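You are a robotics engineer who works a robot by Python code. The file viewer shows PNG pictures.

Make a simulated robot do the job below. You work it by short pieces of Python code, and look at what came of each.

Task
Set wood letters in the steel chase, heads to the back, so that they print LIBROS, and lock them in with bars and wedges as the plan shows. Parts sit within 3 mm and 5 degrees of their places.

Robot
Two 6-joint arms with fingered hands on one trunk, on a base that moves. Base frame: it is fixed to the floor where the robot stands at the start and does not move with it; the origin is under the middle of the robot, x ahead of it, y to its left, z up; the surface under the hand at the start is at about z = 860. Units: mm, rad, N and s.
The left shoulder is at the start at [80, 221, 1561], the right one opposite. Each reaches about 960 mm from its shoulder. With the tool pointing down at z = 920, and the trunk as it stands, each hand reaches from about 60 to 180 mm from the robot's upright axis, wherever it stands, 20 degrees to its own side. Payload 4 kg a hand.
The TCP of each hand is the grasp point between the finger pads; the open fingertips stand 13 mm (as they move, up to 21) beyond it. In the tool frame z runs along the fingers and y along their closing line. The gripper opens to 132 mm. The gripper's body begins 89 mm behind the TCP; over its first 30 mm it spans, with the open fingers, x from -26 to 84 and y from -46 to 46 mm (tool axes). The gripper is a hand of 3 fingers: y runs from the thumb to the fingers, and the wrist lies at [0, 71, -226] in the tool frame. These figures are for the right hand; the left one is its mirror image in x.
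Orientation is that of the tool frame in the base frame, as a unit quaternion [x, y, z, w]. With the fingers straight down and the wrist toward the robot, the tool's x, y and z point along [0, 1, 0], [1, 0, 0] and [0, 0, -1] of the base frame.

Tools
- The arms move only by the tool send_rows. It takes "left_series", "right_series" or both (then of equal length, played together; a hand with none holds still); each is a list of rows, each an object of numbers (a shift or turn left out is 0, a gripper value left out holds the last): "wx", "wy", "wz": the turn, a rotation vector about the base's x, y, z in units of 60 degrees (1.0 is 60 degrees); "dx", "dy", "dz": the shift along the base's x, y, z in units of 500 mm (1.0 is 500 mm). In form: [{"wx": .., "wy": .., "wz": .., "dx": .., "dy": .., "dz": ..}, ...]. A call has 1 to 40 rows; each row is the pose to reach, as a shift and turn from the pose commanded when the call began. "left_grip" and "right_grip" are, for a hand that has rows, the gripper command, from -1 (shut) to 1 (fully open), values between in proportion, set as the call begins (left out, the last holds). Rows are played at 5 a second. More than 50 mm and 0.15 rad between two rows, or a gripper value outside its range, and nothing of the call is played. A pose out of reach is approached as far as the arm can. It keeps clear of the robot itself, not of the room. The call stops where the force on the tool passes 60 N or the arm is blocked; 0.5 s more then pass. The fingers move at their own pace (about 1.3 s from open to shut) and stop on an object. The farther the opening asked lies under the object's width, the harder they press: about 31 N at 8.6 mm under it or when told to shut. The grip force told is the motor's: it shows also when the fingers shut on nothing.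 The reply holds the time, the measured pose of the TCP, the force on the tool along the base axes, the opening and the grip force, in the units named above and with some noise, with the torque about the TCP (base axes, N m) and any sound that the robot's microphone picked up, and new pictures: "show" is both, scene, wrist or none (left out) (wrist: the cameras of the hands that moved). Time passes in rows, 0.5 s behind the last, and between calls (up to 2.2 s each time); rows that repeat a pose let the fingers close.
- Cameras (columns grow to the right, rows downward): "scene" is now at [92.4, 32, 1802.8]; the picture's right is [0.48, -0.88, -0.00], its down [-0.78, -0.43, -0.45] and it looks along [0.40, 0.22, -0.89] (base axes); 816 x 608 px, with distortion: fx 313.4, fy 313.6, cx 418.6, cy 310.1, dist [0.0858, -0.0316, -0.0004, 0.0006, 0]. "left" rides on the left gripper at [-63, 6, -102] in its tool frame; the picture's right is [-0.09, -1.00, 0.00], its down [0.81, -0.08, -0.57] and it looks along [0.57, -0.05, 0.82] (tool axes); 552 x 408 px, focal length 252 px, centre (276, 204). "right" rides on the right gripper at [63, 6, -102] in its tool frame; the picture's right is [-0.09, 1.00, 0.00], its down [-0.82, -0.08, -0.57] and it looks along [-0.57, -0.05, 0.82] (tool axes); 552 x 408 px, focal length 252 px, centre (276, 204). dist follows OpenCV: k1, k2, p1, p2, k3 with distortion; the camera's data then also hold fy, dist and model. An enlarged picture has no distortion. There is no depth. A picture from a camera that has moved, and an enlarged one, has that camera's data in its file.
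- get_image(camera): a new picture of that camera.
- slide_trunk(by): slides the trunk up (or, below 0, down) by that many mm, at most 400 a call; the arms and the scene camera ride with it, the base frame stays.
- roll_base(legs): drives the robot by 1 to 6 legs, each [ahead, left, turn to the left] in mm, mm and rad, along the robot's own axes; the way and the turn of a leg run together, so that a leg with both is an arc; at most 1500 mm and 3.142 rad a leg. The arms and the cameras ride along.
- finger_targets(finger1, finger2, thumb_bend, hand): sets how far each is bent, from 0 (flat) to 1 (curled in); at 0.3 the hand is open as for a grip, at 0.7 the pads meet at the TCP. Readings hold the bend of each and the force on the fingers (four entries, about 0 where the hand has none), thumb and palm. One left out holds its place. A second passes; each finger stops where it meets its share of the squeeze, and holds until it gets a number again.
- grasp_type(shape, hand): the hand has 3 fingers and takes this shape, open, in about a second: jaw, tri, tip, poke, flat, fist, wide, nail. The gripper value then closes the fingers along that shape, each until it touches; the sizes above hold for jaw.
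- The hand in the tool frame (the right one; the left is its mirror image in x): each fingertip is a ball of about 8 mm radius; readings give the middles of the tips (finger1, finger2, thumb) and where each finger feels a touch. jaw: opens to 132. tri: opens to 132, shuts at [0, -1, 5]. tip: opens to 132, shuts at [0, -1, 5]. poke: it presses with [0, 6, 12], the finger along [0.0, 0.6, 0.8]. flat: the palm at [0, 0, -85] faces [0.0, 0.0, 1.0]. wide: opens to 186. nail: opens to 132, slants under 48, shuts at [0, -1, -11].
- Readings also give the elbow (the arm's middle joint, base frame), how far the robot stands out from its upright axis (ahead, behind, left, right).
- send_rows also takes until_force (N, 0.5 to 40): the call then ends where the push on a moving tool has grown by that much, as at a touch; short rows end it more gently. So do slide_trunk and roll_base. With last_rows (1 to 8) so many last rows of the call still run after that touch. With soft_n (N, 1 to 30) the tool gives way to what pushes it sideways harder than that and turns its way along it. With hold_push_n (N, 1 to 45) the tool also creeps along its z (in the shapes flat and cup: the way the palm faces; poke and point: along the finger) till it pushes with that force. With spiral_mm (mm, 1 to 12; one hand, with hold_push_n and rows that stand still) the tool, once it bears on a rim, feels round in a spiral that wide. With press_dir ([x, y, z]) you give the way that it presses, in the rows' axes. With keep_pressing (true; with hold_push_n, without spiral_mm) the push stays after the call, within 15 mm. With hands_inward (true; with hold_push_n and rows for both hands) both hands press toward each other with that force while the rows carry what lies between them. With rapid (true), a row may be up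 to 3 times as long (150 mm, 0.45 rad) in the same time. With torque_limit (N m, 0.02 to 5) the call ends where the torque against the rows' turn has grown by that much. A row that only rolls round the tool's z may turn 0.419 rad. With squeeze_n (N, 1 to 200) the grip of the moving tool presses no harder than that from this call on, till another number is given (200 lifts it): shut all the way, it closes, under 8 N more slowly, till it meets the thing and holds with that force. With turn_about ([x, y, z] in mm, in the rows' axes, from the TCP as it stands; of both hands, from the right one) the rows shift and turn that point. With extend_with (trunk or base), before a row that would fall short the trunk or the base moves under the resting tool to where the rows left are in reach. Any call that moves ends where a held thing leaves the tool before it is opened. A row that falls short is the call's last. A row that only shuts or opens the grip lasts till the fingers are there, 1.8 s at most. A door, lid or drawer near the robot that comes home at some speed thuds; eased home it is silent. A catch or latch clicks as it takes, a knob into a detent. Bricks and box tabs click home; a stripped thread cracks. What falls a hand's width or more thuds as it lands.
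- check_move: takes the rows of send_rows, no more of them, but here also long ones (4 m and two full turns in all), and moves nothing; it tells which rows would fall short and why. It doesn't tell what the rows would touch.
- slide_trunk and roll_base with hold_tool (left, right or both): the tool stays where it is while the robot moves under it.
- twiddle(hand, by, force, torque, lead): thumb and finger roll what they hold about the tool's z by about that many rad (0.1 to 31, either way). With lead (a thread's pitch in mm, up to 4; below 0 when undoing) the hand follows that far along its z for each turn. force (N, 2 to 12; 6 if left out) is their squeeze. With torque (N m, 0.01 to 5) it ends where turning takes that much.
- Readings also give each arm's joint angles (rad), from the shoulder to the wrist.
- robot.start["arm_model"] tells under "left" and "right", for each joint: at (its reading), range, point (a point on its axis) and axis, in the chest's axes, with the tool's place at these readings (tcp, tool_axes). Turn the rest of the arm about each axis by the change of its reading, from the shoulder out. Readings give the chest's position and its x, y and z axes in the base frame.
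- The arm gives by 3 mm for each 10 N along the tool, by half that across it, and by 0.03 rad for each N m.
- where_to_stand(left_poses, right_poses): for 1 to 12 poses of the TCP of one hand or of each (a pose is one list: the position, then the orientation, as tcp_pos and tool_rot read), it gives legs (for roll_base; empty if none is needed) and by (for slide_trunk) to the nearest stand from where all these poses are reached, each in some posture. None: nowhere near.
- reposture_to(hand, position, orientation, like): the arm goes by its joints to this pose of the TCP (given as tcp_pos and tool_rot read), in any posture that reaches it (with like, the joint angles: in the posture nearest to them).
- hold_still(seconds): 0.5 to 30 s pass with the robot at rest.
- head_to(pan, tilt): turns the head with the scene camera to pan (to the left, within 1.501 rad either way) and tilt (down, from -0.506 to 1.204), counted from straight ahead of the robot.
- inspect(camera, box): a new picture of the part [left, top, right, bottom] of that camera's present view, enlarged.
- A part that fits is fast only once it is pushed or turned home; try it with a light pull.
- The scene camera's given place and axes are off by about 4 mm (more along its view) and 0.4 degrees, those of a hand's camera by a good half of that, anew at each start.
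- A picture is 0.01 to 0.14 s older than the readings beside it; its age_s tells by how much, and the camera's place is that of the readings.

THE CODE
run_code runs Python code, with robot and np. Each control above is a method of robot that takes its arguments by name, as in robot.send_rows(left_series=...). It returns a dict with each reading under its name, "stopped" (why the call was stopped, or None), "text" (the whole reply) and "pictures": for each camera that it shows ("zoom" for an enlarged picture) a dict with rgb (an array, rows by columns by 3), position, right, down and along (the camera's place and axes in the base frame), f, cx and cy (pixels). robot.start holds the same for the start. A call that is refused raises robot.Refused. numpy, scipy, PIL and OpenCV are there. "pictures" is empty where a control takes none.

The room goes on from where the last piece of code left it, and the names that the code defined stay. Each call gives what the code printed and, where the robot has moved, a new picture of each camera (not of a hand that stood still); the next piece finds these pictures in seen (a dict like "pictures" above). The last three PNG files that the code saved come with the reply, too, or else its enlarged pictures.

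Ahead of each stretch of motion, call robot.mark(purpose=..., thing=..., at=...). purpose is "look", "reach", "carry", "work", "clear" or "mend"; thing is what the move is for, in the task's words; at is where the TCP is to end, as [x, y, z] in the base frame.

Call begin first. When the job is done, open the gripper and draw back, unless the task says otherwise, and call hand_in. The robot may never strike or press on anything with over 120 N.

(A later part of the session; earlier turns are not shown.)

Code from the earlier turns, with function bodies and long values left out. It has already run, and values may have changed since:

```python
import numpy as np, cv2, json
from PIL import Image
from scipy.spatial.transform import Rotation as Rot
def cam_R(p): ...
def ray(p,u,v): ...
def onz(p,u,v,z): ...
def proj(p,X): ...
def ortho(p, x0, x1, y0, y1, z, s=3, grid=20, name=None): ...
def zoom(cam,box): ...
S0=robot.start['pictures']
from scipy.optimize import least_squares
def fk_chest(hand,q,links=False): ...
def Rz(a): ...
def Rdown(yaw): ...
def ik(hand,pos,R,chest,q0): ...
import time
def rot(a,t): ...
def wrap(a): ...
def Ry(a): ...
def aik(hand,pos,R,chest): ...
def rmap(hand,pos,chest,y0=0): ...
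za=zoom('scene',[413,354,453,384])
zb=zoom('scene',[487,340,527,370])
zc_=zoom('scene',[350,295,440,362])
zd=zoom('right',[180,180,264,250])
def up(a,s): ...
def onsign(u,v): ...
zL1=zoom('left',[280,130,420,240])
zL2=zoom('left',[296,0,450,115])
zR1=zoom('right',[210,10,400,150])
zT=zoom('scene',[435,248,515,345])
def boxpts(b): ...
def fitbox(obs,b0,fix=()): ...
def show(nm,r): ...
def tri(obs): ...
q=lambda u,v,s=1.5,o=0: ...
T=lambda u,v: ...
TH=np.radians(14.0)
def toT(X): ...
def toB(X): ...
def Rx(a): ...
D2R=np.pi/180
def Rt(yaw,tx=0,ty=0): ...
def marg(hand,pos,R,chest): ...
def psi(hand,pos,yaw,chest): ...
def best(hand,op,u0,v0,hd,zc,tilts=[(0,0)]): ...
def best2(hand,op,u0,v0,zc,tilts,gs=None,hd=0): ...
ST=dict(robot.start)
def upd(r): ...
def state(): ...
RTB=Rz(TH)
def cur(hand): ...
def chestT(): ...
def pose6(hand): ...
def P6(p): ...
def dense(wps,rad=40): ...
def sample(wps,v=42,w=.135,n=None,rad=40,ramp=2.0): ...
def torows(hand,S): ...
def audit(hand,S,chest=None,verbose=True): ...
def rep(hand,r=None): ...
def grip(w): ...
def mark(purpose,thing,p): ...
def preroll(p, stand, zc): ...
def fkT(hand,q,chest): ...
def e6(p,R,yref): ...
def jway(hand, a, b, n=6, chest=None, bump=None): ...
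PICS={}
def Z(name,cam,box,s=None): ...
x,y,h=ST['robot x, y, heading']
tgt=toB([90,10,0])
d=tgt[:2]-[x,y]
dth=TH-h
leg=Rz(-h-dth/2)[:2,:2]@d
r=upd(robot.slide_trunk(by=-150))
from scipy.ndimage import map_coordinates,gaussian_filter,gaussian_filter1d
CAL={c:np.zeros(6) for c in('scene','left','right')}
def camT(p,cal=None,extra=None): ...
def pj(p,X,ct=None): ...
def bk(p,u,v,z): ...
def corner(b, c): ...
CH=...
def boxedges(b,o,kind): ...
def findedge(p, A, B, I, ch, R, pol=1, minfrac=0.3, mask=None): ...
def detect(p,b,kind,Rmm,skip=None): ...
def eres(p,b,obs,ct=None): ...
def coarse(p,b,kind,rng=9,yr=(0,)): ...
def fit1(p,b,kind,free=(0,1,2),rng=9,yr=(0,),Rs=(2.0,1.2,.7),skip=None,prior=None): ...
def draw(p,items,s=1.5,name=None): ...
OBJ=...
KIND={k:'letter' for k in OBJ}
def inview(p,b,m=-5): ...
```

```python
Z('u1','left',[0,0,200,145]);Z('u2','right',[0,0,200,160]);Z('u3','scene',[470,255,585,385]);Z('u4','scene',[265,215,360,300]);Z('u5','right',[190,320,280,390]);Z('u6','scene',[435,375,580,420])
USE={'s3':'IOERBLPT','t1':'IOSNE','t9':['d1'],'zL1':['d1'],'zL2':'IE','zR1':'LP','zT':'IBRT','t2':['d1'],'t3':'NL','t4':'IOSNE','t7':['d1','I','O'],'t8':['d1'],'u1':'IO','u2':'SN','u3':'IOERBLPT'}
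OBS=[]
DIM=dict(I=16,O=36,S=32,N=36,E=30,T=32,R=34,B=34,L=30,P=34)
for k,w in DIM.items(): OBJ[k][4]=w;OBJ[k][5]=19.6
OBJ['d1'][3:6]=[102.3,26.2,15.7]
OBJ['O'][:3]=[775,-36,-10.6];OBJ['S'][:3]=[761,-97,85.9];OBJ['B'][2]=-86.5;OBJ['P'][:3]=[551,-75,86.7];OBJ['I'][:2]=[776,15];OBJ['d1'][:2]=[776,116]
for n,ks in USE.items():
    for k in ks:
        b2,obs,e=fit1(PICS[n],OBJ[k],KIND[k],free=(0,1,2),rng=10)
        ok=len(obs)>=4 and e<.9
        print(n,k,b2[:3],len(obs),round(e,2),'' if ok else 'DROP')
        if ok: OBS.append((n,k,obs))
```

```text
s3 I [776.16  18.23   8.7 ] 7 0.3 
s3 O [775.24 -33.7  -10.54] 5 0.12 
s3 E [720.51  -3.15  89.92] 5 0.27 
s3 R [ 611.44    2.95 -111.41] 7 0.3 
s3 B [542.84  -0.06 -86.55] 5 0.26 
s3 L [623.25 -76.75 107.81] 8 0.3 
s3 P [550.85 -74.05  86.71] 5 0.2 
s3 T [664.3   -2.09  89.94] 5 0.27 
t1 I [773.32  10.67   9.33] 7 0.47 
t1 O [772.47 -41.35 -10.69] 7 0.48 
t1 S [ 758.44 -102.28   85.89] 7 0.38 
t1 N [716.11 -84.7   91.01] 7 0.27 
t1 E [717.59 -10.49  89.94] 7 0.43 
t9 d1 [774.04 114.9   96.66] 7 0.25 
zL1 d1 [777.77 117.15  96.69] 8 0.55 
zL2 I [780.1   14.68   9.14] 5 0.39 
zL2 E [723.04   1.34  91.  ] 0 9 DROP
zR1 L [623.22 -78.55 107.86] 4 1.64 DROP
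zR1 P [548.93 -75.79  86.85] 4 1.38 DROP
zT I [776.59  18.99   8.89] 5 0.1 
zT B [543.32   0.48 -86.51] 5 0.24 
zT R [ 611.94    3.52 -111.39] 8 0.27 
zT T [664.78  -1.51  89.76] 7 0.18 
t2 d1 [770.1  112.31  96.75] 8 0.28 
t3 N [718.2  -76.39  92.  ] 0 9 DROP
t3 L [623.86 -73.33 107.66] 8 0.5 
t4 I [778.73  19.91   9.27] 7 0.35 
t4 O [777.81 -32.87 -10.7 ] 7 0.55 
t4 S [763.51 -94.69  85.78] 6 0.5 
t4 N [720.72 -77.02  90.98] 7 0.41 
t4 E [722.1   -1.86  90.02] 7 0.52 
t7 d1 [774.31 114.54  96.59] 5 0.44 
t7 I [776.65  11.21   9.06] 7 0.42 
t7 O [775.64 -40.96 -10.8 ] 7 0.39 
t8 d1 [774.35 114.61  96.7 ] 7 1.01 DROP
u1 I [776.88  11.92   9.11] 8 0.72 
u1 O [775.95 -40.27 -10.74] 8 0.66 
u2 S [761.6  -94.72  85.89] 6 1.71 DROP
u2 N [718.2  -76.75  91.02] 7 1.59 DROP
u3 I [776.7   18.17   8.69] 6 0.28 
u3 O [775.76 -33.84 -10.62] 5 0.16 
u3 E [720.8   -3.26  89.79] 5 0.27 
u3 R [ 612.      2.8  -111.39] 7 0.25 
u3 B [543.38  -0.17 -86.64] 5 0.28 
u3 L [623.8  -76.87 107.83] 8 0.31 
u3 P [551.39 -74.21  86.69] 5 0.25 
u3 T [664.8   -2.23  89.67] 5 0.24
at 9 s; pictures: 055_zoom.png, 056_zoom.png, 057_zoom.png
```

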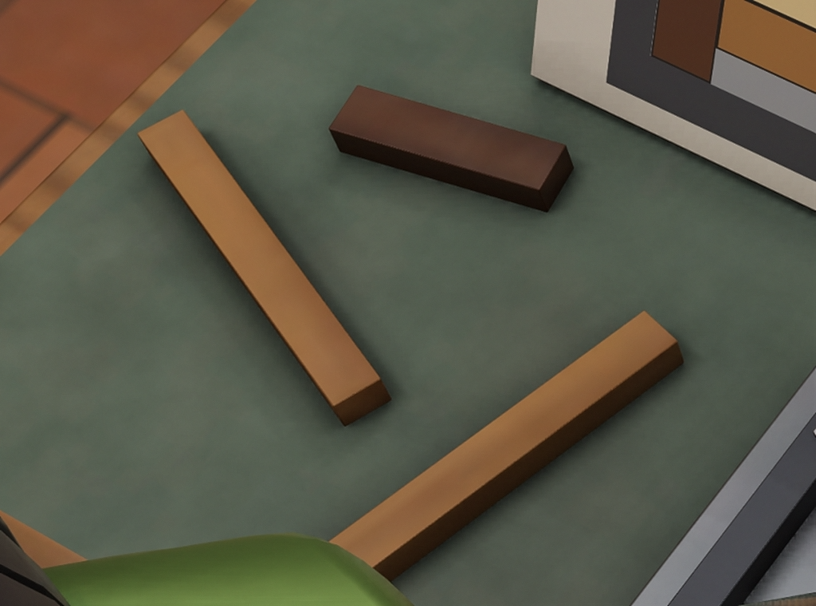

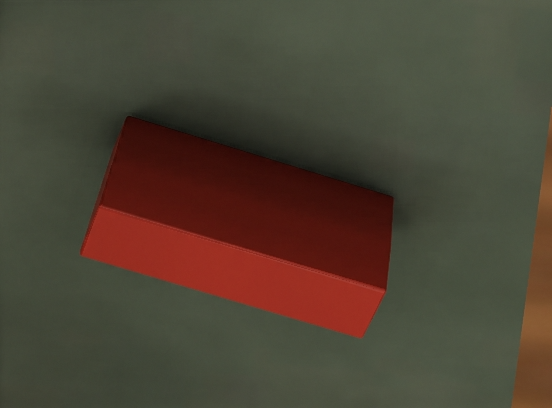

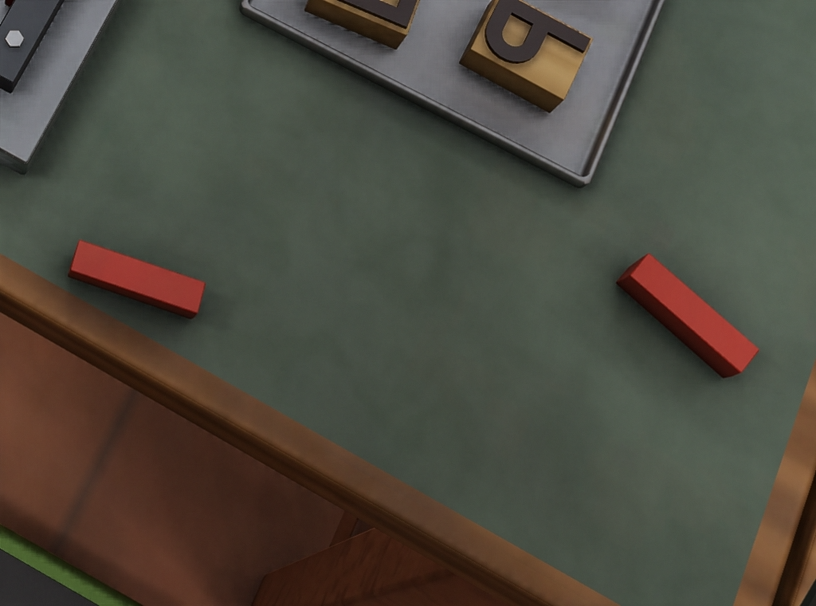

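```python
OBS=[]
USE['t3']='L';USE['zL2']='I'
for n,ks in USE.items():
    for k in ks:
        b2,obs,e=fit1(PICS[n],OBJ[k],KIND[k],free=(0,1,2,6),rng=10)
        if len(obs)>=4 and e<1.1: OBS.append((n,k,obs))
        else: print('drop',n,k,e)
from scipy.sparse import lil_matrix
G=dict(ztable=860.,ztray=862.,Hl=19.6,Ll=45.,Hb=15.7,Ld=102.3,Wd=26.2)
for k,w in DIM.items(): G['W'+k]=float(w)
TIE={k:{3:'Ll',4:'W'+k,5:'Hl',6:'ztray'} for k in DIM};TIE['d1']={3:'Ld',4:'Wd',5:'Hb',6:'ztable'}
PRI={'ztable':(860,3)}
PTS=[]  # (picture, tool-frame or fixed point) extras
def BA(OBS,verbose=True,sig=(.25,.4),extra_res=None):
    keys=sorted({k for n,k,o in OBS});gk=sorted({g for k in keys for g in TIE[k].values()})
    grp=lambda n:(PICS[n]['cam'],)+tuple(np.round(PICS[n]['position'],0))
    gs=sorted({grp(n) for n,k,o in OBS});cams=['scene','left','right']
    x0=np.r_[np.concatenate([CAL[c] for c in cams]),np.zeros(6*len(gs)),np.concatenate([OBJ[k][:3] for k in keys]),[G[g] for g in gk]]
    i1=18;i2=i1+6*len(gs);i3=i2+3*len(keys);names=sorted({n for n,k,o in OBS})
    def unpack(x):
        bs={}
        for j,k in enumerate(keys):
            b=np.array(OBJ[k],float);b[:3]=x[i2+3*j:i2+3*j+3]
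            for i,g in TIE[k].items(): b[i]=x[i3+gk.index(g)]
            bs[k]=b
        return bs
    def f(x):
        bs=unpack(x);cts={}
        for n in names:
            c=cams.index(PICS[n]['cam']);j=gs.index(grp(n));cts[n]=camT(PICS[n],x[6*c:6*c+6],x[i1+6*j:i1+6*j+6])
        r=[eres(PICS[n],bs[k],o,cts[n])/(.4+.1*PICS[n]['f']/np.linalg.norm(cts[n][0]-corner(bs[k],(0,0,1))[0])) for n,k,o in OBS]
        r+=[x[:6]/[4,4,6,7,7,7],x[6:12]/[2.5,2.5,3,4,4,4],x[12:18]/[2.5,2.5,3,4,4,4],x[i1:i2]/np.tile([sig[0]]*3+[sig[1]]*3,len(gs))]
        r+=[[(x[i3+gk.index(g)]-m)/s for g,(m,s) in PRI.items() if g in gk]]
        if extra_res: r.append(extra_res({c:x[6*i:6*i+6] for i,c in enumerate(cams)}))
        return np.concatenate(r)
    s=least_squares(f,x0,loss='soft_l1',f_scale=2,max_nfev=25);x=s.x
    sd=np.sqrt(np.diag(np.linalg.pinv(s.jac.T@s.jac)))
    for i,c in enumerate(cams): CAL[c]=x[6*i:6*i+6].copy()
    for k,b in unpack(x).items(): OBJ[k]=b
    for j,g in enumerate(gk): G[g]=x[i3+j]
    if verbose:
        print('rms',np.sqrt(np.mean(s.fun**2)))
        for i,c in enumerate(cams): print(c,CAL[c],'+-',sd[6*i:6*i+6])
        for j,g in enumerate(gs): print(g[0],np.array(g[1:]),x[i1+6*j:i1+6*j+6])
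        print({g:(round(float(G[g]),2),round(float(sd[i3+j]),2)) for j,g in enumerate(gk)})
        for j,k in enumerate(keys): print(k,OBJ[k][:3],'+-',sd[i2+3*j:i2+3*j+3])
t0=time.time();BA(OBS);print(time.time()-t0)
```

```text
rms 0.6048473797987924
scene [-0.61  1.41 -0.13 -0.13 -2.62 -0.99] +- [1.89 2.05 1.46 1.87 1.85 1.54]
left [ 3.39 -0.37  0.15  4.   -2.03 -3.16] +- [0.45 0.66 1.19 1.34 1.25 1.17]
right [ 0.44 -2.4   4.03  3.04 -2.89 -1.86] +- [0.53 1.01 0.99 1.87 1.2  1.18]
left [ 611.   75. 1208.] [ 0.25  0.78  0.49  0.52 -0.06 -0.37]
left [ 655.  251. 1210.] [-0.04 -0.27 -0.11 -0.25 -0.08  0.23]
left [ 655.  252. 1058.] [ 0.03 -0.03 -0.18 -0.08  0.    0.06]
left [ 684.  159. 1122.] [-0.2  -0.17 -0.08 -0.09  0.11  0.02]
right [ 572.  107. 1088.] [-0.1  -0.32 -0.   -0.15  0.08  0.03]
right [ 650. -224. 1229.] [ 0.2  -0.19  0.04 -0.16 -0.21 -0.18]
right [ 765.  -31. 1079.] [-0.14 -0.06  0.02 -0.03  0.03  0.02]
right [ 766.  -30. 1229.] [ 0.05  1.83 -0.04  0.41  0.06  0.11]
scene [  92.   32. 1803.] [ 0.09  0.02 -0.03  0.03 -0.27 -0.01]
scene [ 160.   78. 1803.] [-0.02 -0.07  0.04 -0.13  0.11  0.06]
scene [ 162.   80. 1654.] [-0.07  0.06 -0.01  0.1   0.14 -0.06]
{'Hb': (15.77, 0.25), 'Hl': (19.49, 0.1), 'Ld': (103.84, 0.2), 'Ll': (44.98, 0.08), 'WB': (34.0, 0.19), 'WE': (29.94, 0.13), 'WI': (15.76, 0.09), 'WL': (29.81, 0.14), 'WN': (36.1, 0.12), 'WO': (35.93, 0.1), 'WP': (34.27, 0.22), 'WR': (34.02, 0.19), 'WS': (31.99, 0.13), 'WT': (31.9, 0.2), 'Wd': (26.6, 0.11), 'ztable': (856.72, 1.49), 'ztray': (861.16, 1.46)}
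B [542.76  -2.25 -86.64] +- [0.43 0.39 0.25]
E [720.49  -5.57  89.87] +- [0.52 0.28 0.17]
I [776.51  15.7    8.98] +- [0.57 0.29 0.14]
L [623.14 -79.15 107.73] +- [0.46 0.3  0.16]
N [718.92 -79.96  90.92] +- [0.54 0.27 0.15]
O [775.5  -36.47 -10.84] +- [0.58 0.27 0.12]
P [550.7  -76.39  86.68] +- [0.43 0.3  0.2 ]
R [ 611.47    0.64 -111.49] +- [0.46 0.33 0.24]
S [761.35 -97.62  85.73] +- [0.59 0.27 0.16]
T [664.35  -4.51  89.72] +- [0.49 0.32 0.28]
d1 [774.95 119.52  96.55] +- [0.56 0.38 0.09]
13.084487915039062
at 9 s; pictures: none, as the robot has not moved
```

```python
def tipsT(hand,st=None):
    st=st or ST;p=toT(st[hand+'_tcp_pos']);R=RTB.T@Rot.from_quat(st[hand+'_tool_rot']).as_matrix()
    return np.array(st[hand+'_fingertips'])@R.T+p
def ballpts(o,C,r,n=60):
    d=C-o;L=np.linalg.norm(d);d/=L;a=np.cross(d,[0,0,1.]);a/=np.linalg.norm(a);b=np.cross(d,a);t=np.linspace(0,2*np.pi,n)
    return C-d*r*r/L+r*np.sqrt(1-r*r/L/L)*(np.outer(np.cos(t),a)+np.outer(np.sin(t),b))
def drawtips(p,hand,im,s,r=8):
    for C in tipsT(hand):
        uv=((pj(p,ballpts(camT(p)[0],C,r))+.5)*s-.5)*16;cv2.polylines(im,[uv.astype(np.int32)],True,(255,255,0),1,cv2.LINE_AA,4)
    return im
def gam(a): return (255*(a/255.)**.6).astype(np.uint8)
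ims=[]
for n,h,b in [('f1','left',[70,120,190,220]),('f2','left',[360,160,480,250]),('f3','right',[150,155,270,245]),('f4','right',[290,125,420,230])]:
    p=Z(n,h,b);ims.append(drawtips(p,h,gam(up(p['rgb'],1.4)),1.4))
Image.fromarray(np.vstack([np.hstack(ims[:2]),np.hstack(ims[2:])])).save('a.png')
print(ST['left_fingertips'],ST['right_fingertips'])
for h in('left','right'):
    p=PICS['f1' if h=='left' else 'f3'];P,R=cur(h);print(R.T@(p['_o']-P),'\n',np.round(p['_R']@R,4))
```

```text
[[-11.9, 68.9, 5.0], [12.1, 68.7, 4.8], [0.3, -70.0, 3.8]] [[12.1, 27.6, 5.4], [-12.4, 28.2, 5.1], [0.3, -29.5, 4.6]]
[ -65.      6.03 -101.51] 
 [[-0.09 -1.   -0.  ]
 [ 0.81 -0.07 -0.58]
 [ 0.57 -0.05  0.82]]
[  63.84    5.78 -101.67] 
 [[-0.09  1.    0.  ]
 [-0.81 -0.07 -0.58]
 [-0.57 -0.06  0.82]]
at 9 s; pictures: a.png
```

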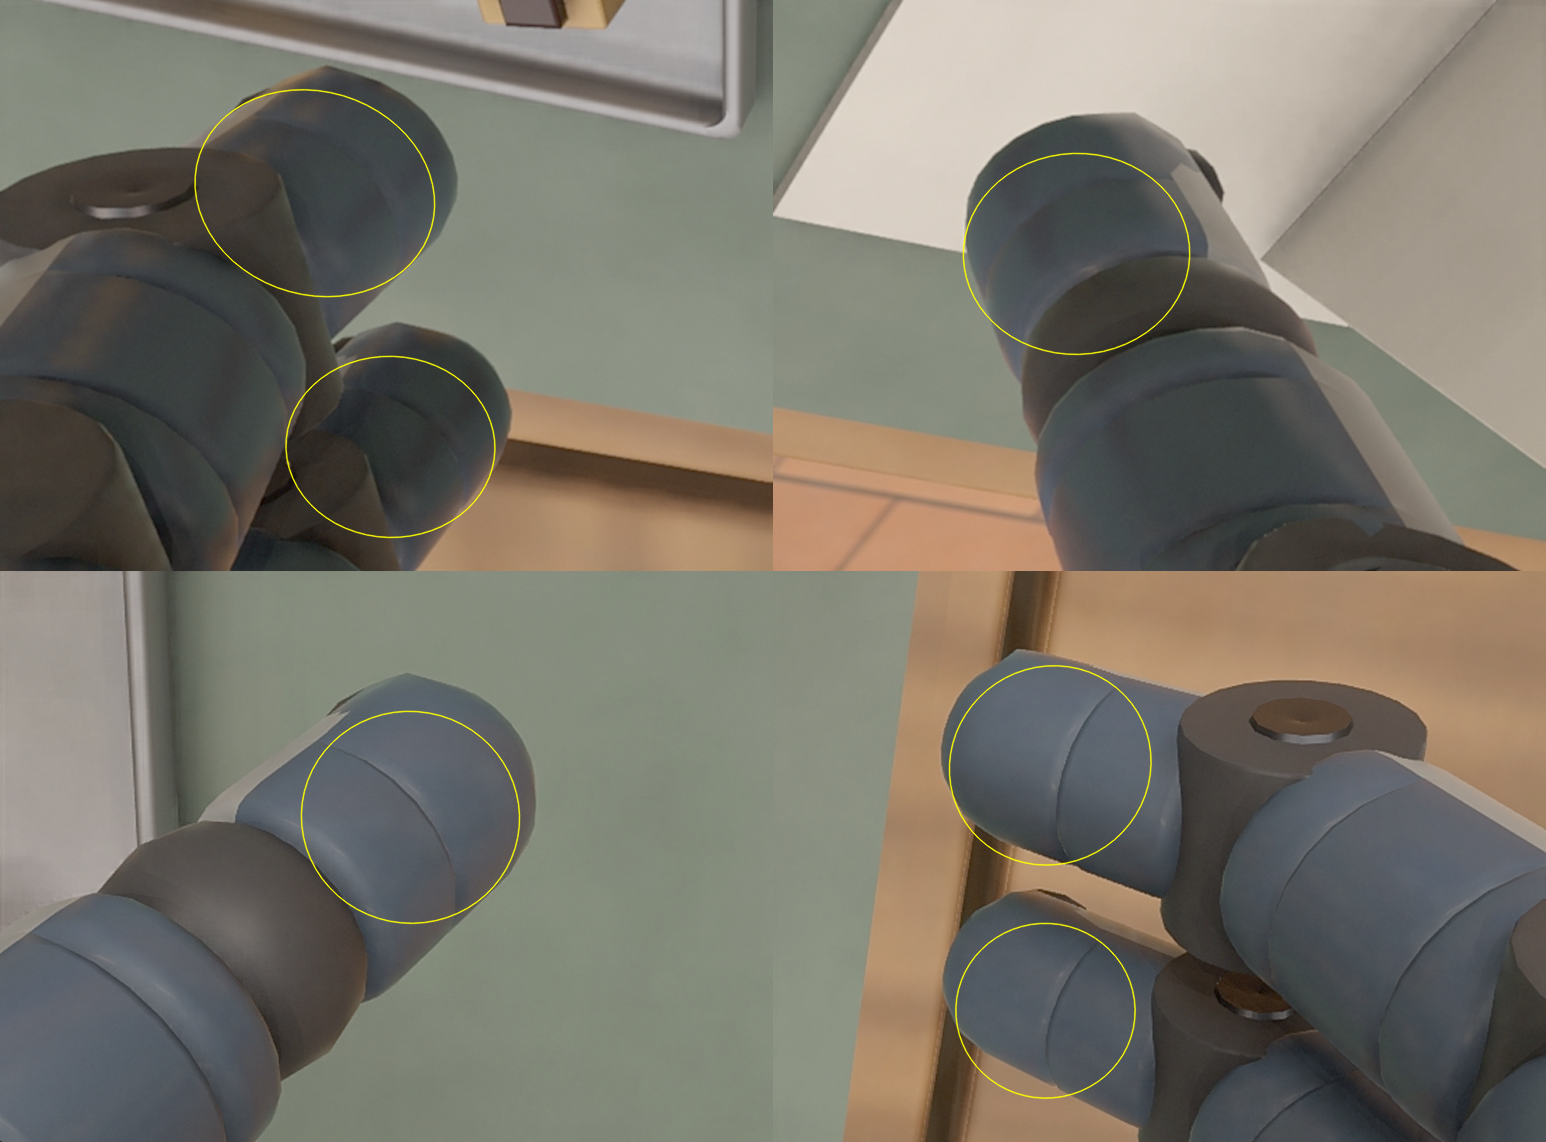

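```python
for h in('left','right'):
    for nm,stt,p in [('start',robot.start,S0[h]),('now',ST,seen[h]),('nowz',ST,PICS['f1' if h=='left' else 'f3'])]:
        R=Rot.from_quat(stt[h+'_tool_rot']).as_matrix();P=np.array(stt[h+'_tcp_pos'])
        print(h,nm,R.T@(p['position']-P),p['position'],p.get('age_s'),(cam_R(p)@R).round(4).tolist())
print(PICS['t9']['position'],PICS['u1']['position'],PICS['t7']['position'],PICS['t4']['position'],PICS['u2']['position'])
print(r['text'])
```

```text
left start [ -63.8     4.98 -101.67] [ 684.3  158.7 1122.4] 0.034 [[-0.0911, -0.9958, 0.0004], [0.8146, -0.0747, -0.5752], [0.5728, -0.0519, 0.818]]
left now [ -65.      6.03 -101.51] [ 655.1  252.  1058.4] 0.035 [[-0.092, -0.9957, -0.0008], [0.8145, -0.0747, -0.5754], [0.5728, -0.0536, 0.8179]]
left nowz [ -65.      6.03 -101.51] [ 655.1  252.  1058.4] 0.035 [[-0.092, -0.9957, -0.0008], [0.8145, -0.0747, -0.5754], [0.5728, -0.0536, 0.8179]]
right start [  63.76    5.86 -102.2 ] [ 572.   106.9 1088.2] 0.047 [[-0.0931, 0.9956, 0.0007], [-0.8152, -0.0758, -0.574], [-0.5715, -0.054, 0.8188]]
right now [  63.84    5.78 -101.67] [ 765.3  -30.9 1079. ] 0.048 [[-0.0906, 0.9959, 0.0035], [-0.814, -0.0721, -0.5765], [-0.5739, -0.0551, 0.8171]]
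right nowz [  63.84    5.78 -101.67] [ 765.3  -30.9 1079. ] 0.048 [[-0.0906, 0.9959, 0.0035], [-0.814, -0.0721, -0.5765], [-0.5739, -0.0551, 0.8171]]
[ 655.1  252.  1058.4] [ 655.1  252.  1058.4] [ 654.6  250.6 1209.9] [ 766.   -30.2 1229. ] [ 765.3  -30.9 1079. ]
time: 9.0
left_tcp_pos: [726.4, 285.6, 967.0]
left_tool_rot: [0.981, 0.18, 0.069, -0.013]
left_wrist_force: [0.6, 0.5, 1.5]
left_wrist_torque: [0.0, -0.02, 0.02]
left_gripper_width: 120.9
left_grip_force: 0.1
left_shape: jaw
left_bend: [0.33, 0.33, 0.34]
left_finger forces: [0.1, 0.0, 0.0, 0.0, 0.0, 0.0]
left_fingertips: [[-11.9, 68.9, 5.0], [12.1, 68.7, 4.8], [0.3, -70.0, 3.8]]
left_joint angles: [-0.337, 0.712, 0.0, 1.086, -0.731, -1.927, -1.286]
left_elbow: [376.1, 237.1, 1154.4]
right_tcp_pos: [730.9, -40.0, 964.2]
right_tool_rot: [0.971, 0.2, 0.129, -0.024]
right_wrist_force: [0.3, 0.2, 0.3]
right_wrist_torque: [-0.01, -0.01, -0.03]
right_gripper_width: 39.6
right_grip_force: 0.0
right_shape: jaw
right_bend: [0.58, 0.58, 0.58]
right_finger forces: [0.0, 0.1, 0.0, 0.0, 0.0, 0.1]
right_fingertips: [[12.1, 27.6, 5.4], [-12.4, 28.2, 5.1], [0.3, -29.5, 4.6]]
right_joint angles: [0.168, 0.353, 0.0, 1.656, 0.789, -1.908, 1.459]
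right_elbow: [374.9, -155.2, 1072.4]
trunk travel left (down, up): [-663.0, 177.0]
robot x, y, heading: [81.7, 28.2, 0.247]
stands out: [717.0, 290.0, 311.0, 361.0]
chest position: [86.0, 29.8, 1412.6]
chest axes: [[0.9696, 0.2445, -0.003], [-0.2445, 0.9696, 0.0006], [0.0031, 0.0001, 1.0]]
head pan, tilt: [0.501, 1.098]
at 9 s; pictures: none, as the robot has not moved
```

```python
CO={'left':np.array([-63.4,6,-101.8]),'right':np.array([63.4,6,-101.8])}
def orth(M): U,_,Vt=np.linalg.svd(M);return U@Vt
CM={'right':orth(np.array([[-0.0918,0.9958,0],[-0.8146,-0.0751,-0.5751],[-0.5727,-0.0528,0.8181]]))}
CM['left']=orth(np.array([[-0.0918,-0.9958,0],[0.8146,-0.0751,-0.5751],[0.5727,-0.0528,0.8181]]))
LOG=[];POSE={}
def toolof(p,hand):
    R=orth(cam_R(p)).T@CM[hand];return toT(p['position']-R@CO[hand]),RTB.T@R
def sync(hands=('left','right')):
    for h in hands:
        p=robot.get_image(camera=h)['pictures'][h];POSE[h]=toolof(p,h)
        R=Rot.from_quat(ST[h+'_tool_rot']).as_matrix()
        LOG.append((h,ST['time'],R.T@(p['position']-np.array(ST[h+'_tcp_pos'])),Rot.from_matrix(POSE[h][1].T@RTB.T@R).as_rotvec()*1e3))
def cur(hand): return POSE[hand]
sync()
def go(hand,wps,width=None,v=42,w=.135,rad=40,hold=0,n=None,check=True,dry=False,ramp=2.0,**kw):
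    S=sample([pose6(hand)]+list(wps),v=v,w=w,rad=rad,n=n,ramp=ramp)
    if hold: S=np.vstack([S]+[S[-1:]]*hold)
    ms,qs=audit(hand,S,verbose=dry);rows=torows(hand,S)
    if dry or (check and ms.min()<.06):
        t=robot.check_move(**{hand+'_series':rows})['text'];print('min margin %.2f'%ms.min(),t.split('\n')[0])
        if dry: return S
        if 'fall short' in t: audit(hand,S);raise RuntimeError('short')
    a={hand+'_series':rows}
    if width is not None: a[hand+'_grip']=grip(width)
    r=upd(robot.send_rows(**a,**kw));sync();rep(hand);return r
def squeeze(hand,width,n=2,**kw):
    r=upd(robot.send_rows(**{hand+'_series':[dict(dx=0.)]*n,hand+'_grip':grip(width)},**kw));sync();rep(hand)
    print('  tips',ST[hand+'_fingertips'],'forces',ST[hand+'_finger forces']);return r
print('tray edge',bk(PICS['t9'],46,150,866),bk(PICS['t9'],47,280,866))
PRI={}
BA(OBS,verbose=False);print(CAL,{k:round(G[k],2) for k in('ztable','ztray','Hb','Hl','Ld','Wd')},OBJ['d1'])
b=OBJ['d1'];tg=(b[0],b[1],b[6]+b[5]+2.0,b[2]-180,0,0)
mark('reach','dark bar',tg)
go('left',[(b[0],b[1]-1,915,b[2]-180,0,0),tg],width=115,v=25,hold=1,rad=25)
p=Z('g1','left',[60,110,500,300]);b2,obs,e=fit1(p,b,'dark',free=(0,1,2,6),rng=0,skip=lambda a,c:False)
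print(b2,len(obs),e);Image.fromarray(drawtips(p,'left',gam(draw(p,[(b2,obs)],2.4)),2.4)).save('a.png')
```

```text
tray edge [762.18  41.7  866.  ] [812.69  41.34 866.  ]
{'scene': array([-0.7 ,  1.57,  0.13, -0.11, -2.6 , -0.95]), 'left': array([ 3.47, -0.65,  0.78,  3.97, -2.07, -3.06]), 'right': array([ 0.57, -2.88,  4.53,  3.1 , -2.89, -1.72])} {'ztable': np.float64(855.86), 'ztray': np.float64(860.35), 'Hb': np.float64(15.79), 'Hl': np.float64(19.5), 'Ld': np.float64(103.91), 'Wd': np.float64(26.62)} [775.23 119.66  96.56 103.91  26.62  15.79 855.86]
left pose [776.02 120.25 873.97 -83.2    0.02  -0.21] F [ 0.49 -0.53  1.1 ] w 115.6 gf 0.1 stop None t 10.6 zc 1412.1
[775.54 119.75  96.51 103.91  26.62  15.79 856.55] 7 0.2129538655129732
at 11 s; pictures: scene, left, a.png
```

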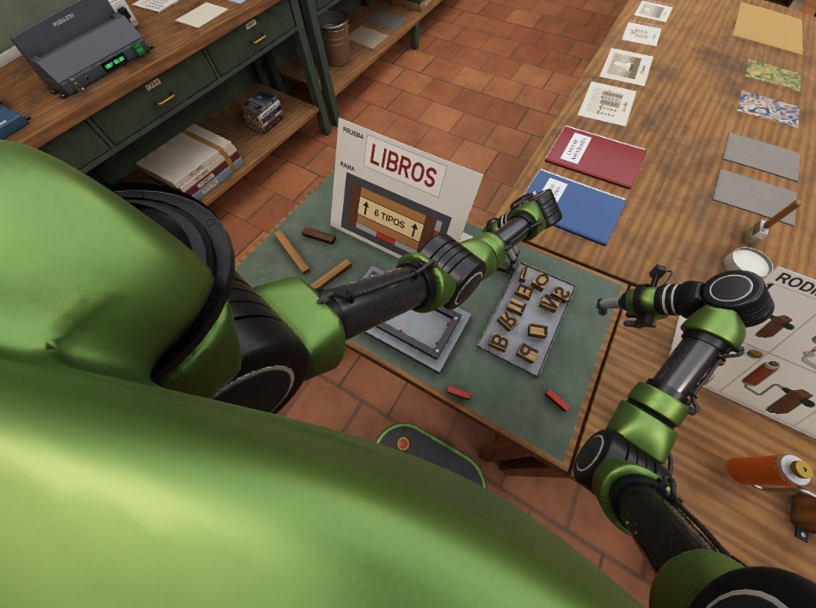

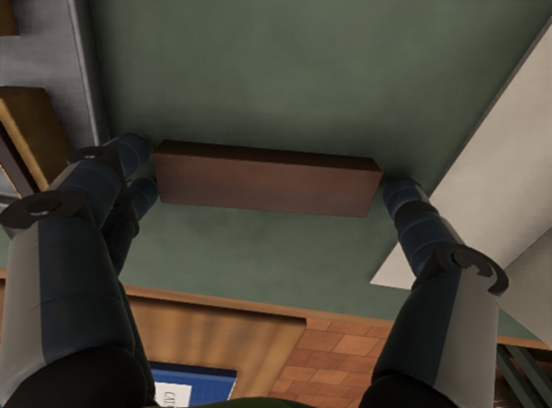

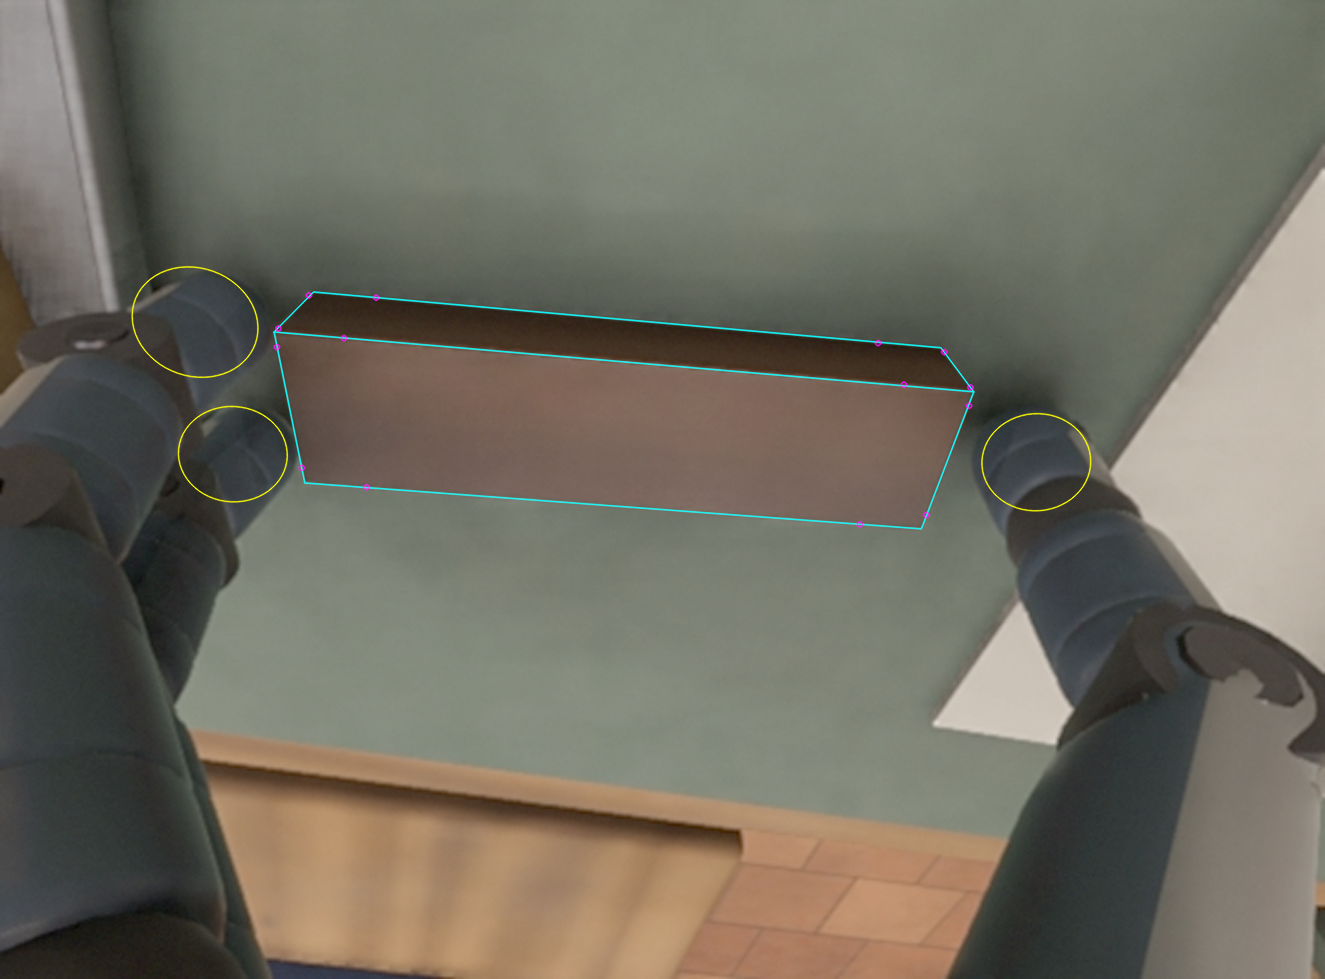

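```python
OBS.append(('g1','d1',obs))
def inhand(hand,b):
    # pose of box b in the tool frame: offset of its top centre, and turn (deg) against the tool's own heading
    P,R=cur(hand);c=R.T@(corner(b,(0,0,1))[0]-P);ax=R.T@(corner(b,(1,0,1))[0]-corner(b,(0,0,1))[0]);ax/=np.linalg.norm(ax)
    up_=R.T@(corner(b,(0,0,1))[0]-corner(b,(0,0,0))[0]);up_/=np.linalg.norm(up_)
    return c,ax,up_
mark('reach','dark bar',pose6('left'))
r=squeeze('left',0,n=2,squeeze_n=14)
p=Z('g2','left',[110,110,440,260]);b2,obs,e=fit1(p,np.r_[b2[:7],0,0],'dark',free=(0,1,2,6,7,8),rng=0)
print(b2,len(obs),e,inhand('left',b2));Image.fromarray(drawtips(p,'left',gam(draw(p,[(b2,obs)],2.4)),2.4)).save('a.png');print(r['text'])
```

```text
left pose [775.89 120.29 873.81 -83.2    0.01  -0.18] F [-0.05  1.04 -0.3 ] w 99.8 gf 14.3 stop None t 11.9 zc 1412.2
  tips [[-12.1, 58.4, 6.2], [11.8, 59.7, 5.9], [0.4, -56.5, 4.3]] forces [6.5, 6.6, 0.1, 0.0, 13.1, 0.0]
[775.42 120.03  96.51 103.91  26.62  15.79 856.58  -0.21   0.16] 7 0.40900818811813294 (array([-0.55,  0.16,  1.44]), array([ 0., -1.,  0.]), array([-0.01, -0.  , -1.  ]))
time: 11.9
left_tcp_pos: [723.7, 303.8, 873.5]
left_tool_rot: [0.984, 0.18, -0.002, 0.0]
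left_wrist_force: [-0.3, 1.0, -0.3]
left_mean force: [-0.15, 0.14, 0.19]
left_wrist_torque: [0.01, 0.01, 0.05]
left_gripper_width: 99.8
left_grip_force: 14.3
left_shape: jaw
left_bend: [0.39, 0.39, 0.41]
left_finger forces: [6.5, 6.6, 0.1, 0.0, 13.1, 0.0]
left_fingertips: [[-12.1, 58.4, 6.2], [11.8, 59.7, 5.9], [0.4, -56.5, 4.3]]
left_touch: [[-10.7, 52.8, 5.8], [11.8, 52.7, 5.9], [-0.3, -49.9, 2.7]]
left_joint angles: [-0.286, 0.874, 0.0, 0.517, -0.637, -1.681, -1.147]
left_elbow: [417.9, 250.0, 1200.9]
right_tcp_pos: [731.4, -39.6, 964.0]
right_tool_rot: [0.971, 0.2, 0.129, -0.024]
right_wrist_force: [-0.1, 0.3, -1.3]
right_mean force: [0.23, 0.11, -0.07]
right_wrist_torque: [-0.01, 0.0, -0.01]
right_gripper_width: 39.6
right_grip_force: 0.1
right_shape: jaw
right_bend: [0.58, 0.58, 0.58]
right_finger forces: [0.1, 0.0, 0.0, 0.1, 0.0, 0.0]
right_fingertips: [[12.1, 27.6, 5.4], [-12.4, 28.2, 5.1], [0.3, -29.5, 4.6]]
right_joint angles: [0.166, 0.353, 0.0, 1.656, 0.789, -1.906, 1.459]
right_elbow: [376.5, -152.9, 1073.5]
left joints allow a turn about the tool's z of: [1.745, 0.0]
trunk travel left (down, up): [-663.0, 177.0]
robot x, y, heading: [81.7, 28.2, 0.247]
stands out: [752.0, 290.0, 309.0, 360.0]
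chest position: [85.3, 28.9, 1412.2]
chest axes: [[0.9696, 0.2445, -0.0034], [-0.2445, 0.9696, 0.0006], [0.0035, 0.0002, 1.0]]
head pan, tilt: [0.501, 1.098]
at 12 s; pictures: scene, left, a.png
```

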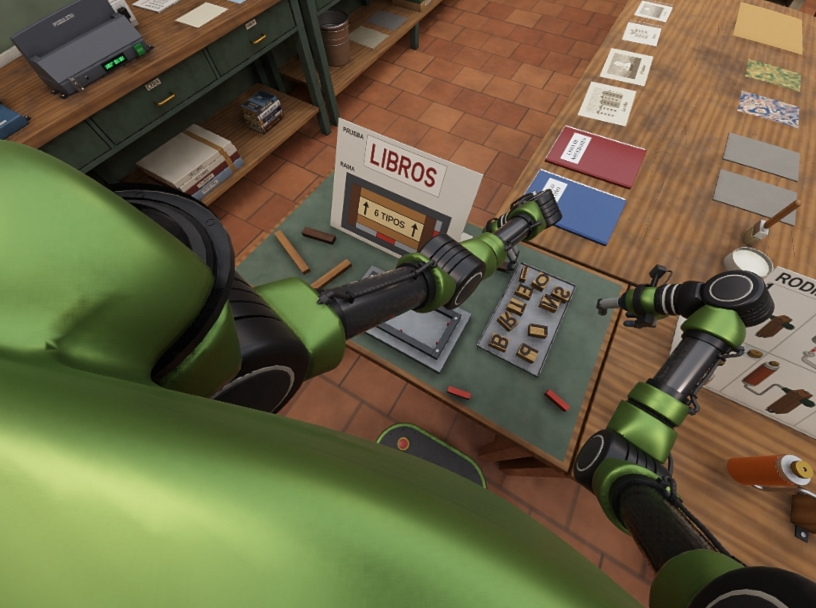

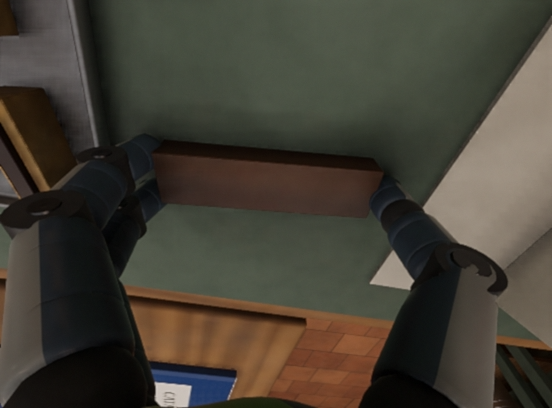

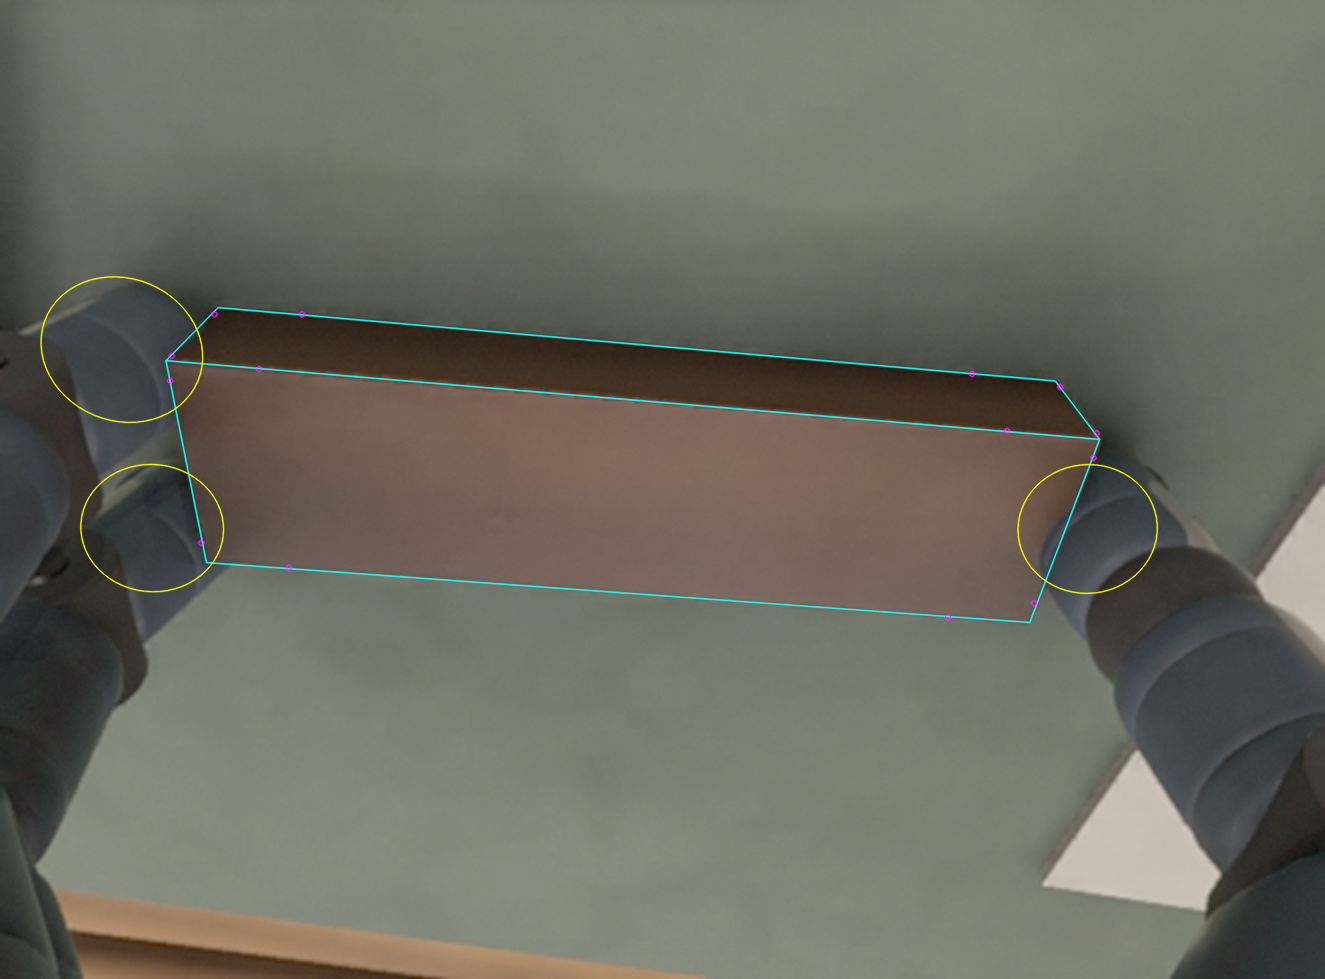

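```python
HOLD_d1=inhand('left',b2)
def bktool(p,hand,u,v,x):
    o,R=camT(p);P,Rt_=toolof(p,hand);d=Rt_.T@(R.T@np.array([(u-p['cx'])/p['f'],(v-p['cy'])/p['f'],1]));o=Rt_.T@(o-P);return o+d*(x-o[0])/d[0]
pr=dict(seen['right']) if 'right' in seen else None
pr=dict(robot.get_image(camera='right')['pictures']['right']);pr['cam']='right'
print('thumb back',[bktool(pr,'right',*uv,0)[1:] for uv in [(213,172),(202,176),(181,194),(171,199),(160,204),(130,225),(100,238),(64,268)]])
print('thumb pad',[bktool(pr,'right',*uv,0)[1:] for uv in [(233,188),(228,203),(207,223),(192,242),(152,283)]])
print('finger back',[bktool(pr,'right',*uv,12)[1:] for uv in [(331,139),(360,147),(402,153),(410,162),(450,182),(496,203)]])
print('finger pad',[bktool(pr,'right',*uv,12)[1:] for uv in [(316,158),(322,171),(355,183),(370,200),(405,228)]])
S=go('left',[(775,118,915,-84,0,0),(610,150,945,-112,0,5),(490,600,975,-112,0,0)],dry=True,rad=90)
```

```text
thumb back [array([-34.07,  28.57]), array([-39.43,  24.9 ]), array([-45.84,   7.8 ]), array([-49.55,   3.93]), array([-53.6 ,   0.31]), array([-61.16, -14.11]), array([-70.22, -21.2 ]), array([-74.66, -36.24])]
thumb pad [array([-20.17,   9.51]), array([-20.69,  -3.28]), array([-27.34, -16.63]), array([-30.66, -27.4 ]), array([-38.78, -45.25])]
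finger back [array([31.28, 31.26]), array([42.72, 18.01]), array([58.33,  7.75]), array([57.97, -1.22]), array([ 64.49, -18.65]), array([ 70.72, -32.53])]
finger pad [array([20.63, 10.12]), array([21.43, -2.69]), array([ 32.09, -14.21]), array([ 34.14, -25.86]), array([ 39.56, -40.97])]
left 18 rows; margins [0.33 0.2  0.14 0.14 0.16 0.19 0.23 0.26 0.3  0.34 0.37 0.41 0.44 0.42 0.34 0.26 0.21 0.2 ] 
  max dq [0.11 0.19 0.   0.37 0.05 0.12 0.19] q end [ 0.79  0.22  0.    1.9  -0.25 -1.46 -2.81]
min margin 0.14 every row is in reach
at 12 s; pictures: scene
```

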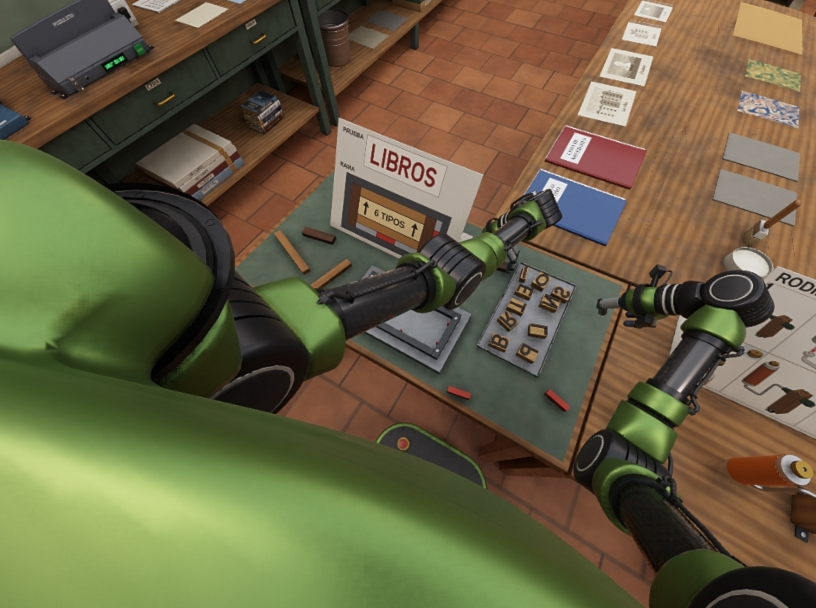

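```python
print('joints',bktool(pr,'right',381,152,21.5),bktool(pr,'right',455,196,23))
SL=sample([pose6('left'),(775,118,920,-84,0,0),(610,150,950,-112,0,5),(490,600,975,-112,0,0)],rad=80,v=36,w=.11,ramp=3)
n=len(SL);b=OBJ['I'];hov=(b[0]+2,b[1],930,b[2]-90,0,3)
SR=sample([pose6('right'),hov],n=10,ramp=3);SR=np.vstack([[pose6('right')]*(n-9),SR]);SL=np.vstack([SL,SL[-1:]])
audit('left',SL);audit('right',SR);print(np.c_[SL[:,:4],SR[:,:3]])
c=robot.check_move(left_series=torows('left',SL),right_series=torows('right',SR))['text'];print(c)
if 'fall short' not in c:
    mark('carry','dark bar',SL[-1])
    r=upd(robot.send_rows(left_series=torows('left',SL),right_series=torows('right',SR),right_grip=grip(22)));sync()
    rep('left');rep('right');print(ST['left_fingertips'],ST['right_fingertips'])
    Z('c1','scene',[335,255,480,380],1.6);Z('i1','right',[150,0,420,200],2)
```

```text
joints [21.5  42.02 -9.32] [ 23.    49.55 -42.15]
left 23 rows; margins [0.35 0.27 0.17 0.13 0.13 0.14 0.16 0.19 0.22 0.25 0.29 0.32 0.35 0.39 0.42 0.44 0.42 0.35 0.28 0.23 0.21 0.2  0.2 ] 
  max dq [0.09 0.15 0.   0.31 0.04 0.1  0.15] q end [ 0.79  0.22  0.    1.9  -0.25 -1.46 -2.81]
right 23 rows; margins [0.11 0.11 0.11 0.11 0.11 0.11 0.11 0.11 0.11 0.11 0.11 0.11 0.11 0.12 0.14 0.17 0.22 0.27 0.32 0.38 0.44 0.48 0.49] 
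  max dq [0.07 0.07 0.   0.13 0.02 0.06 0.04] q end [-0.25  0.78  0.    0.86  0.69 -1.52  1.65]
[[ 775.78  120.    879.55  -83.3   700.41 -215.17  963.65]
 [ 775.45  119.15  896.79  -83.6   700.41 -215.17  963.65]
 [ 757.2   121.78  917.02  -86.93  700.41 -215.17  963.65]
 [ 725.14  127.72  928.17  -92.45  700.41 -215.17  963.65]
 [ 691.93  134.11  935.1   -98.1   700.41 -215.17  963.65]
 [ 659.24  143.27  941.07 -103.51  700.41 -215.17  963.65]
 [ 629.96  160.52  946.48 -107.93  700.41 -215.17  963.65]
 [ 607.23  185.96  950.77 -110.78  700.41 -215.17  963.65]
 [ 592.53  216.96  953.65 -111.93  700.41 -215.17  963.65]
 [ 583.29  250.17  955.57 -112.    700.41 -215.17  963.65]
 [ 574.4   283.49  957.42 -112.    700.41 -215.17  963.65]
 [ 565.52  316.81  959.27 -112.    700.41 -215.17  963.65]
 [ 556.63  350.12  961.12 -112.    700.41 -215.17  963.65]
 [ 547.75  383.44  962.97 -112.    702.27 -209.67  962.85]
 [ 538.86  416.76  964.82 -112.    707.87 -193.17  960.45]
 [ 529.98  450.07  966.67 -112.    717.2  -165.68  956.44]
 [ 521.1   483.39  968.52 -112.    728.4  -132.68  951.63]
 [ 512.21  516.71  970.37 -112.    739.6   -99.69  946.83]
 [ 503.33  550.02  972.22 -112.    750.8   -66.7   942.02]
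 [ 495.92  577.79  973.77 -112.    761.99  -33.7   937.21]
 [ 491.48  594.45  974.69 -112.    771.32   -6.21  933.2 ]
 [ 490.    600.    975.   -112.    776.92   10.29  930.8 ]
 [ 490.    600.    975.   -112.    778.79   15.78  930.  ]]
every row is in reach
left fingertips at the last pose, as now bent (base frame): [[311.0, 643.0, 969.0], [334.0, 640.0, 969.0], [339.0, 756.0, 971.0]]
right fingertips at the last pose, as now bent (base frame): [[774.0, 184.0, 925.0], [752.0, 174.0, 924.0], [741.0, 231.0, 925.0]]
left pose [ 489.95  598.58  974.55 -112.27   -0.13    0.24] F [ 0.27  0.66 -1.  ] w 99.7 gf 14.2 stop None t 17.8 zc 1411.1
right pose [780.96  16.06 930.99 -80.78  -0.02   3.13] F [ 0.27 -0.17  0.9 ] w 21.2 gf 0.1 stop None t 17.8 zc 1411.1
[[-12.1, 58.4, 6.2], [11.8, 59.7, 5.9], [0.4, -56.5, 4.3]] [[12.1, 17.6, 4.7], [-11.9, 17.3, 5.5], [0.4, -19.9, 4.1]]
at 18 s; pictures: scene, right, left, c1.png, i1.png
```

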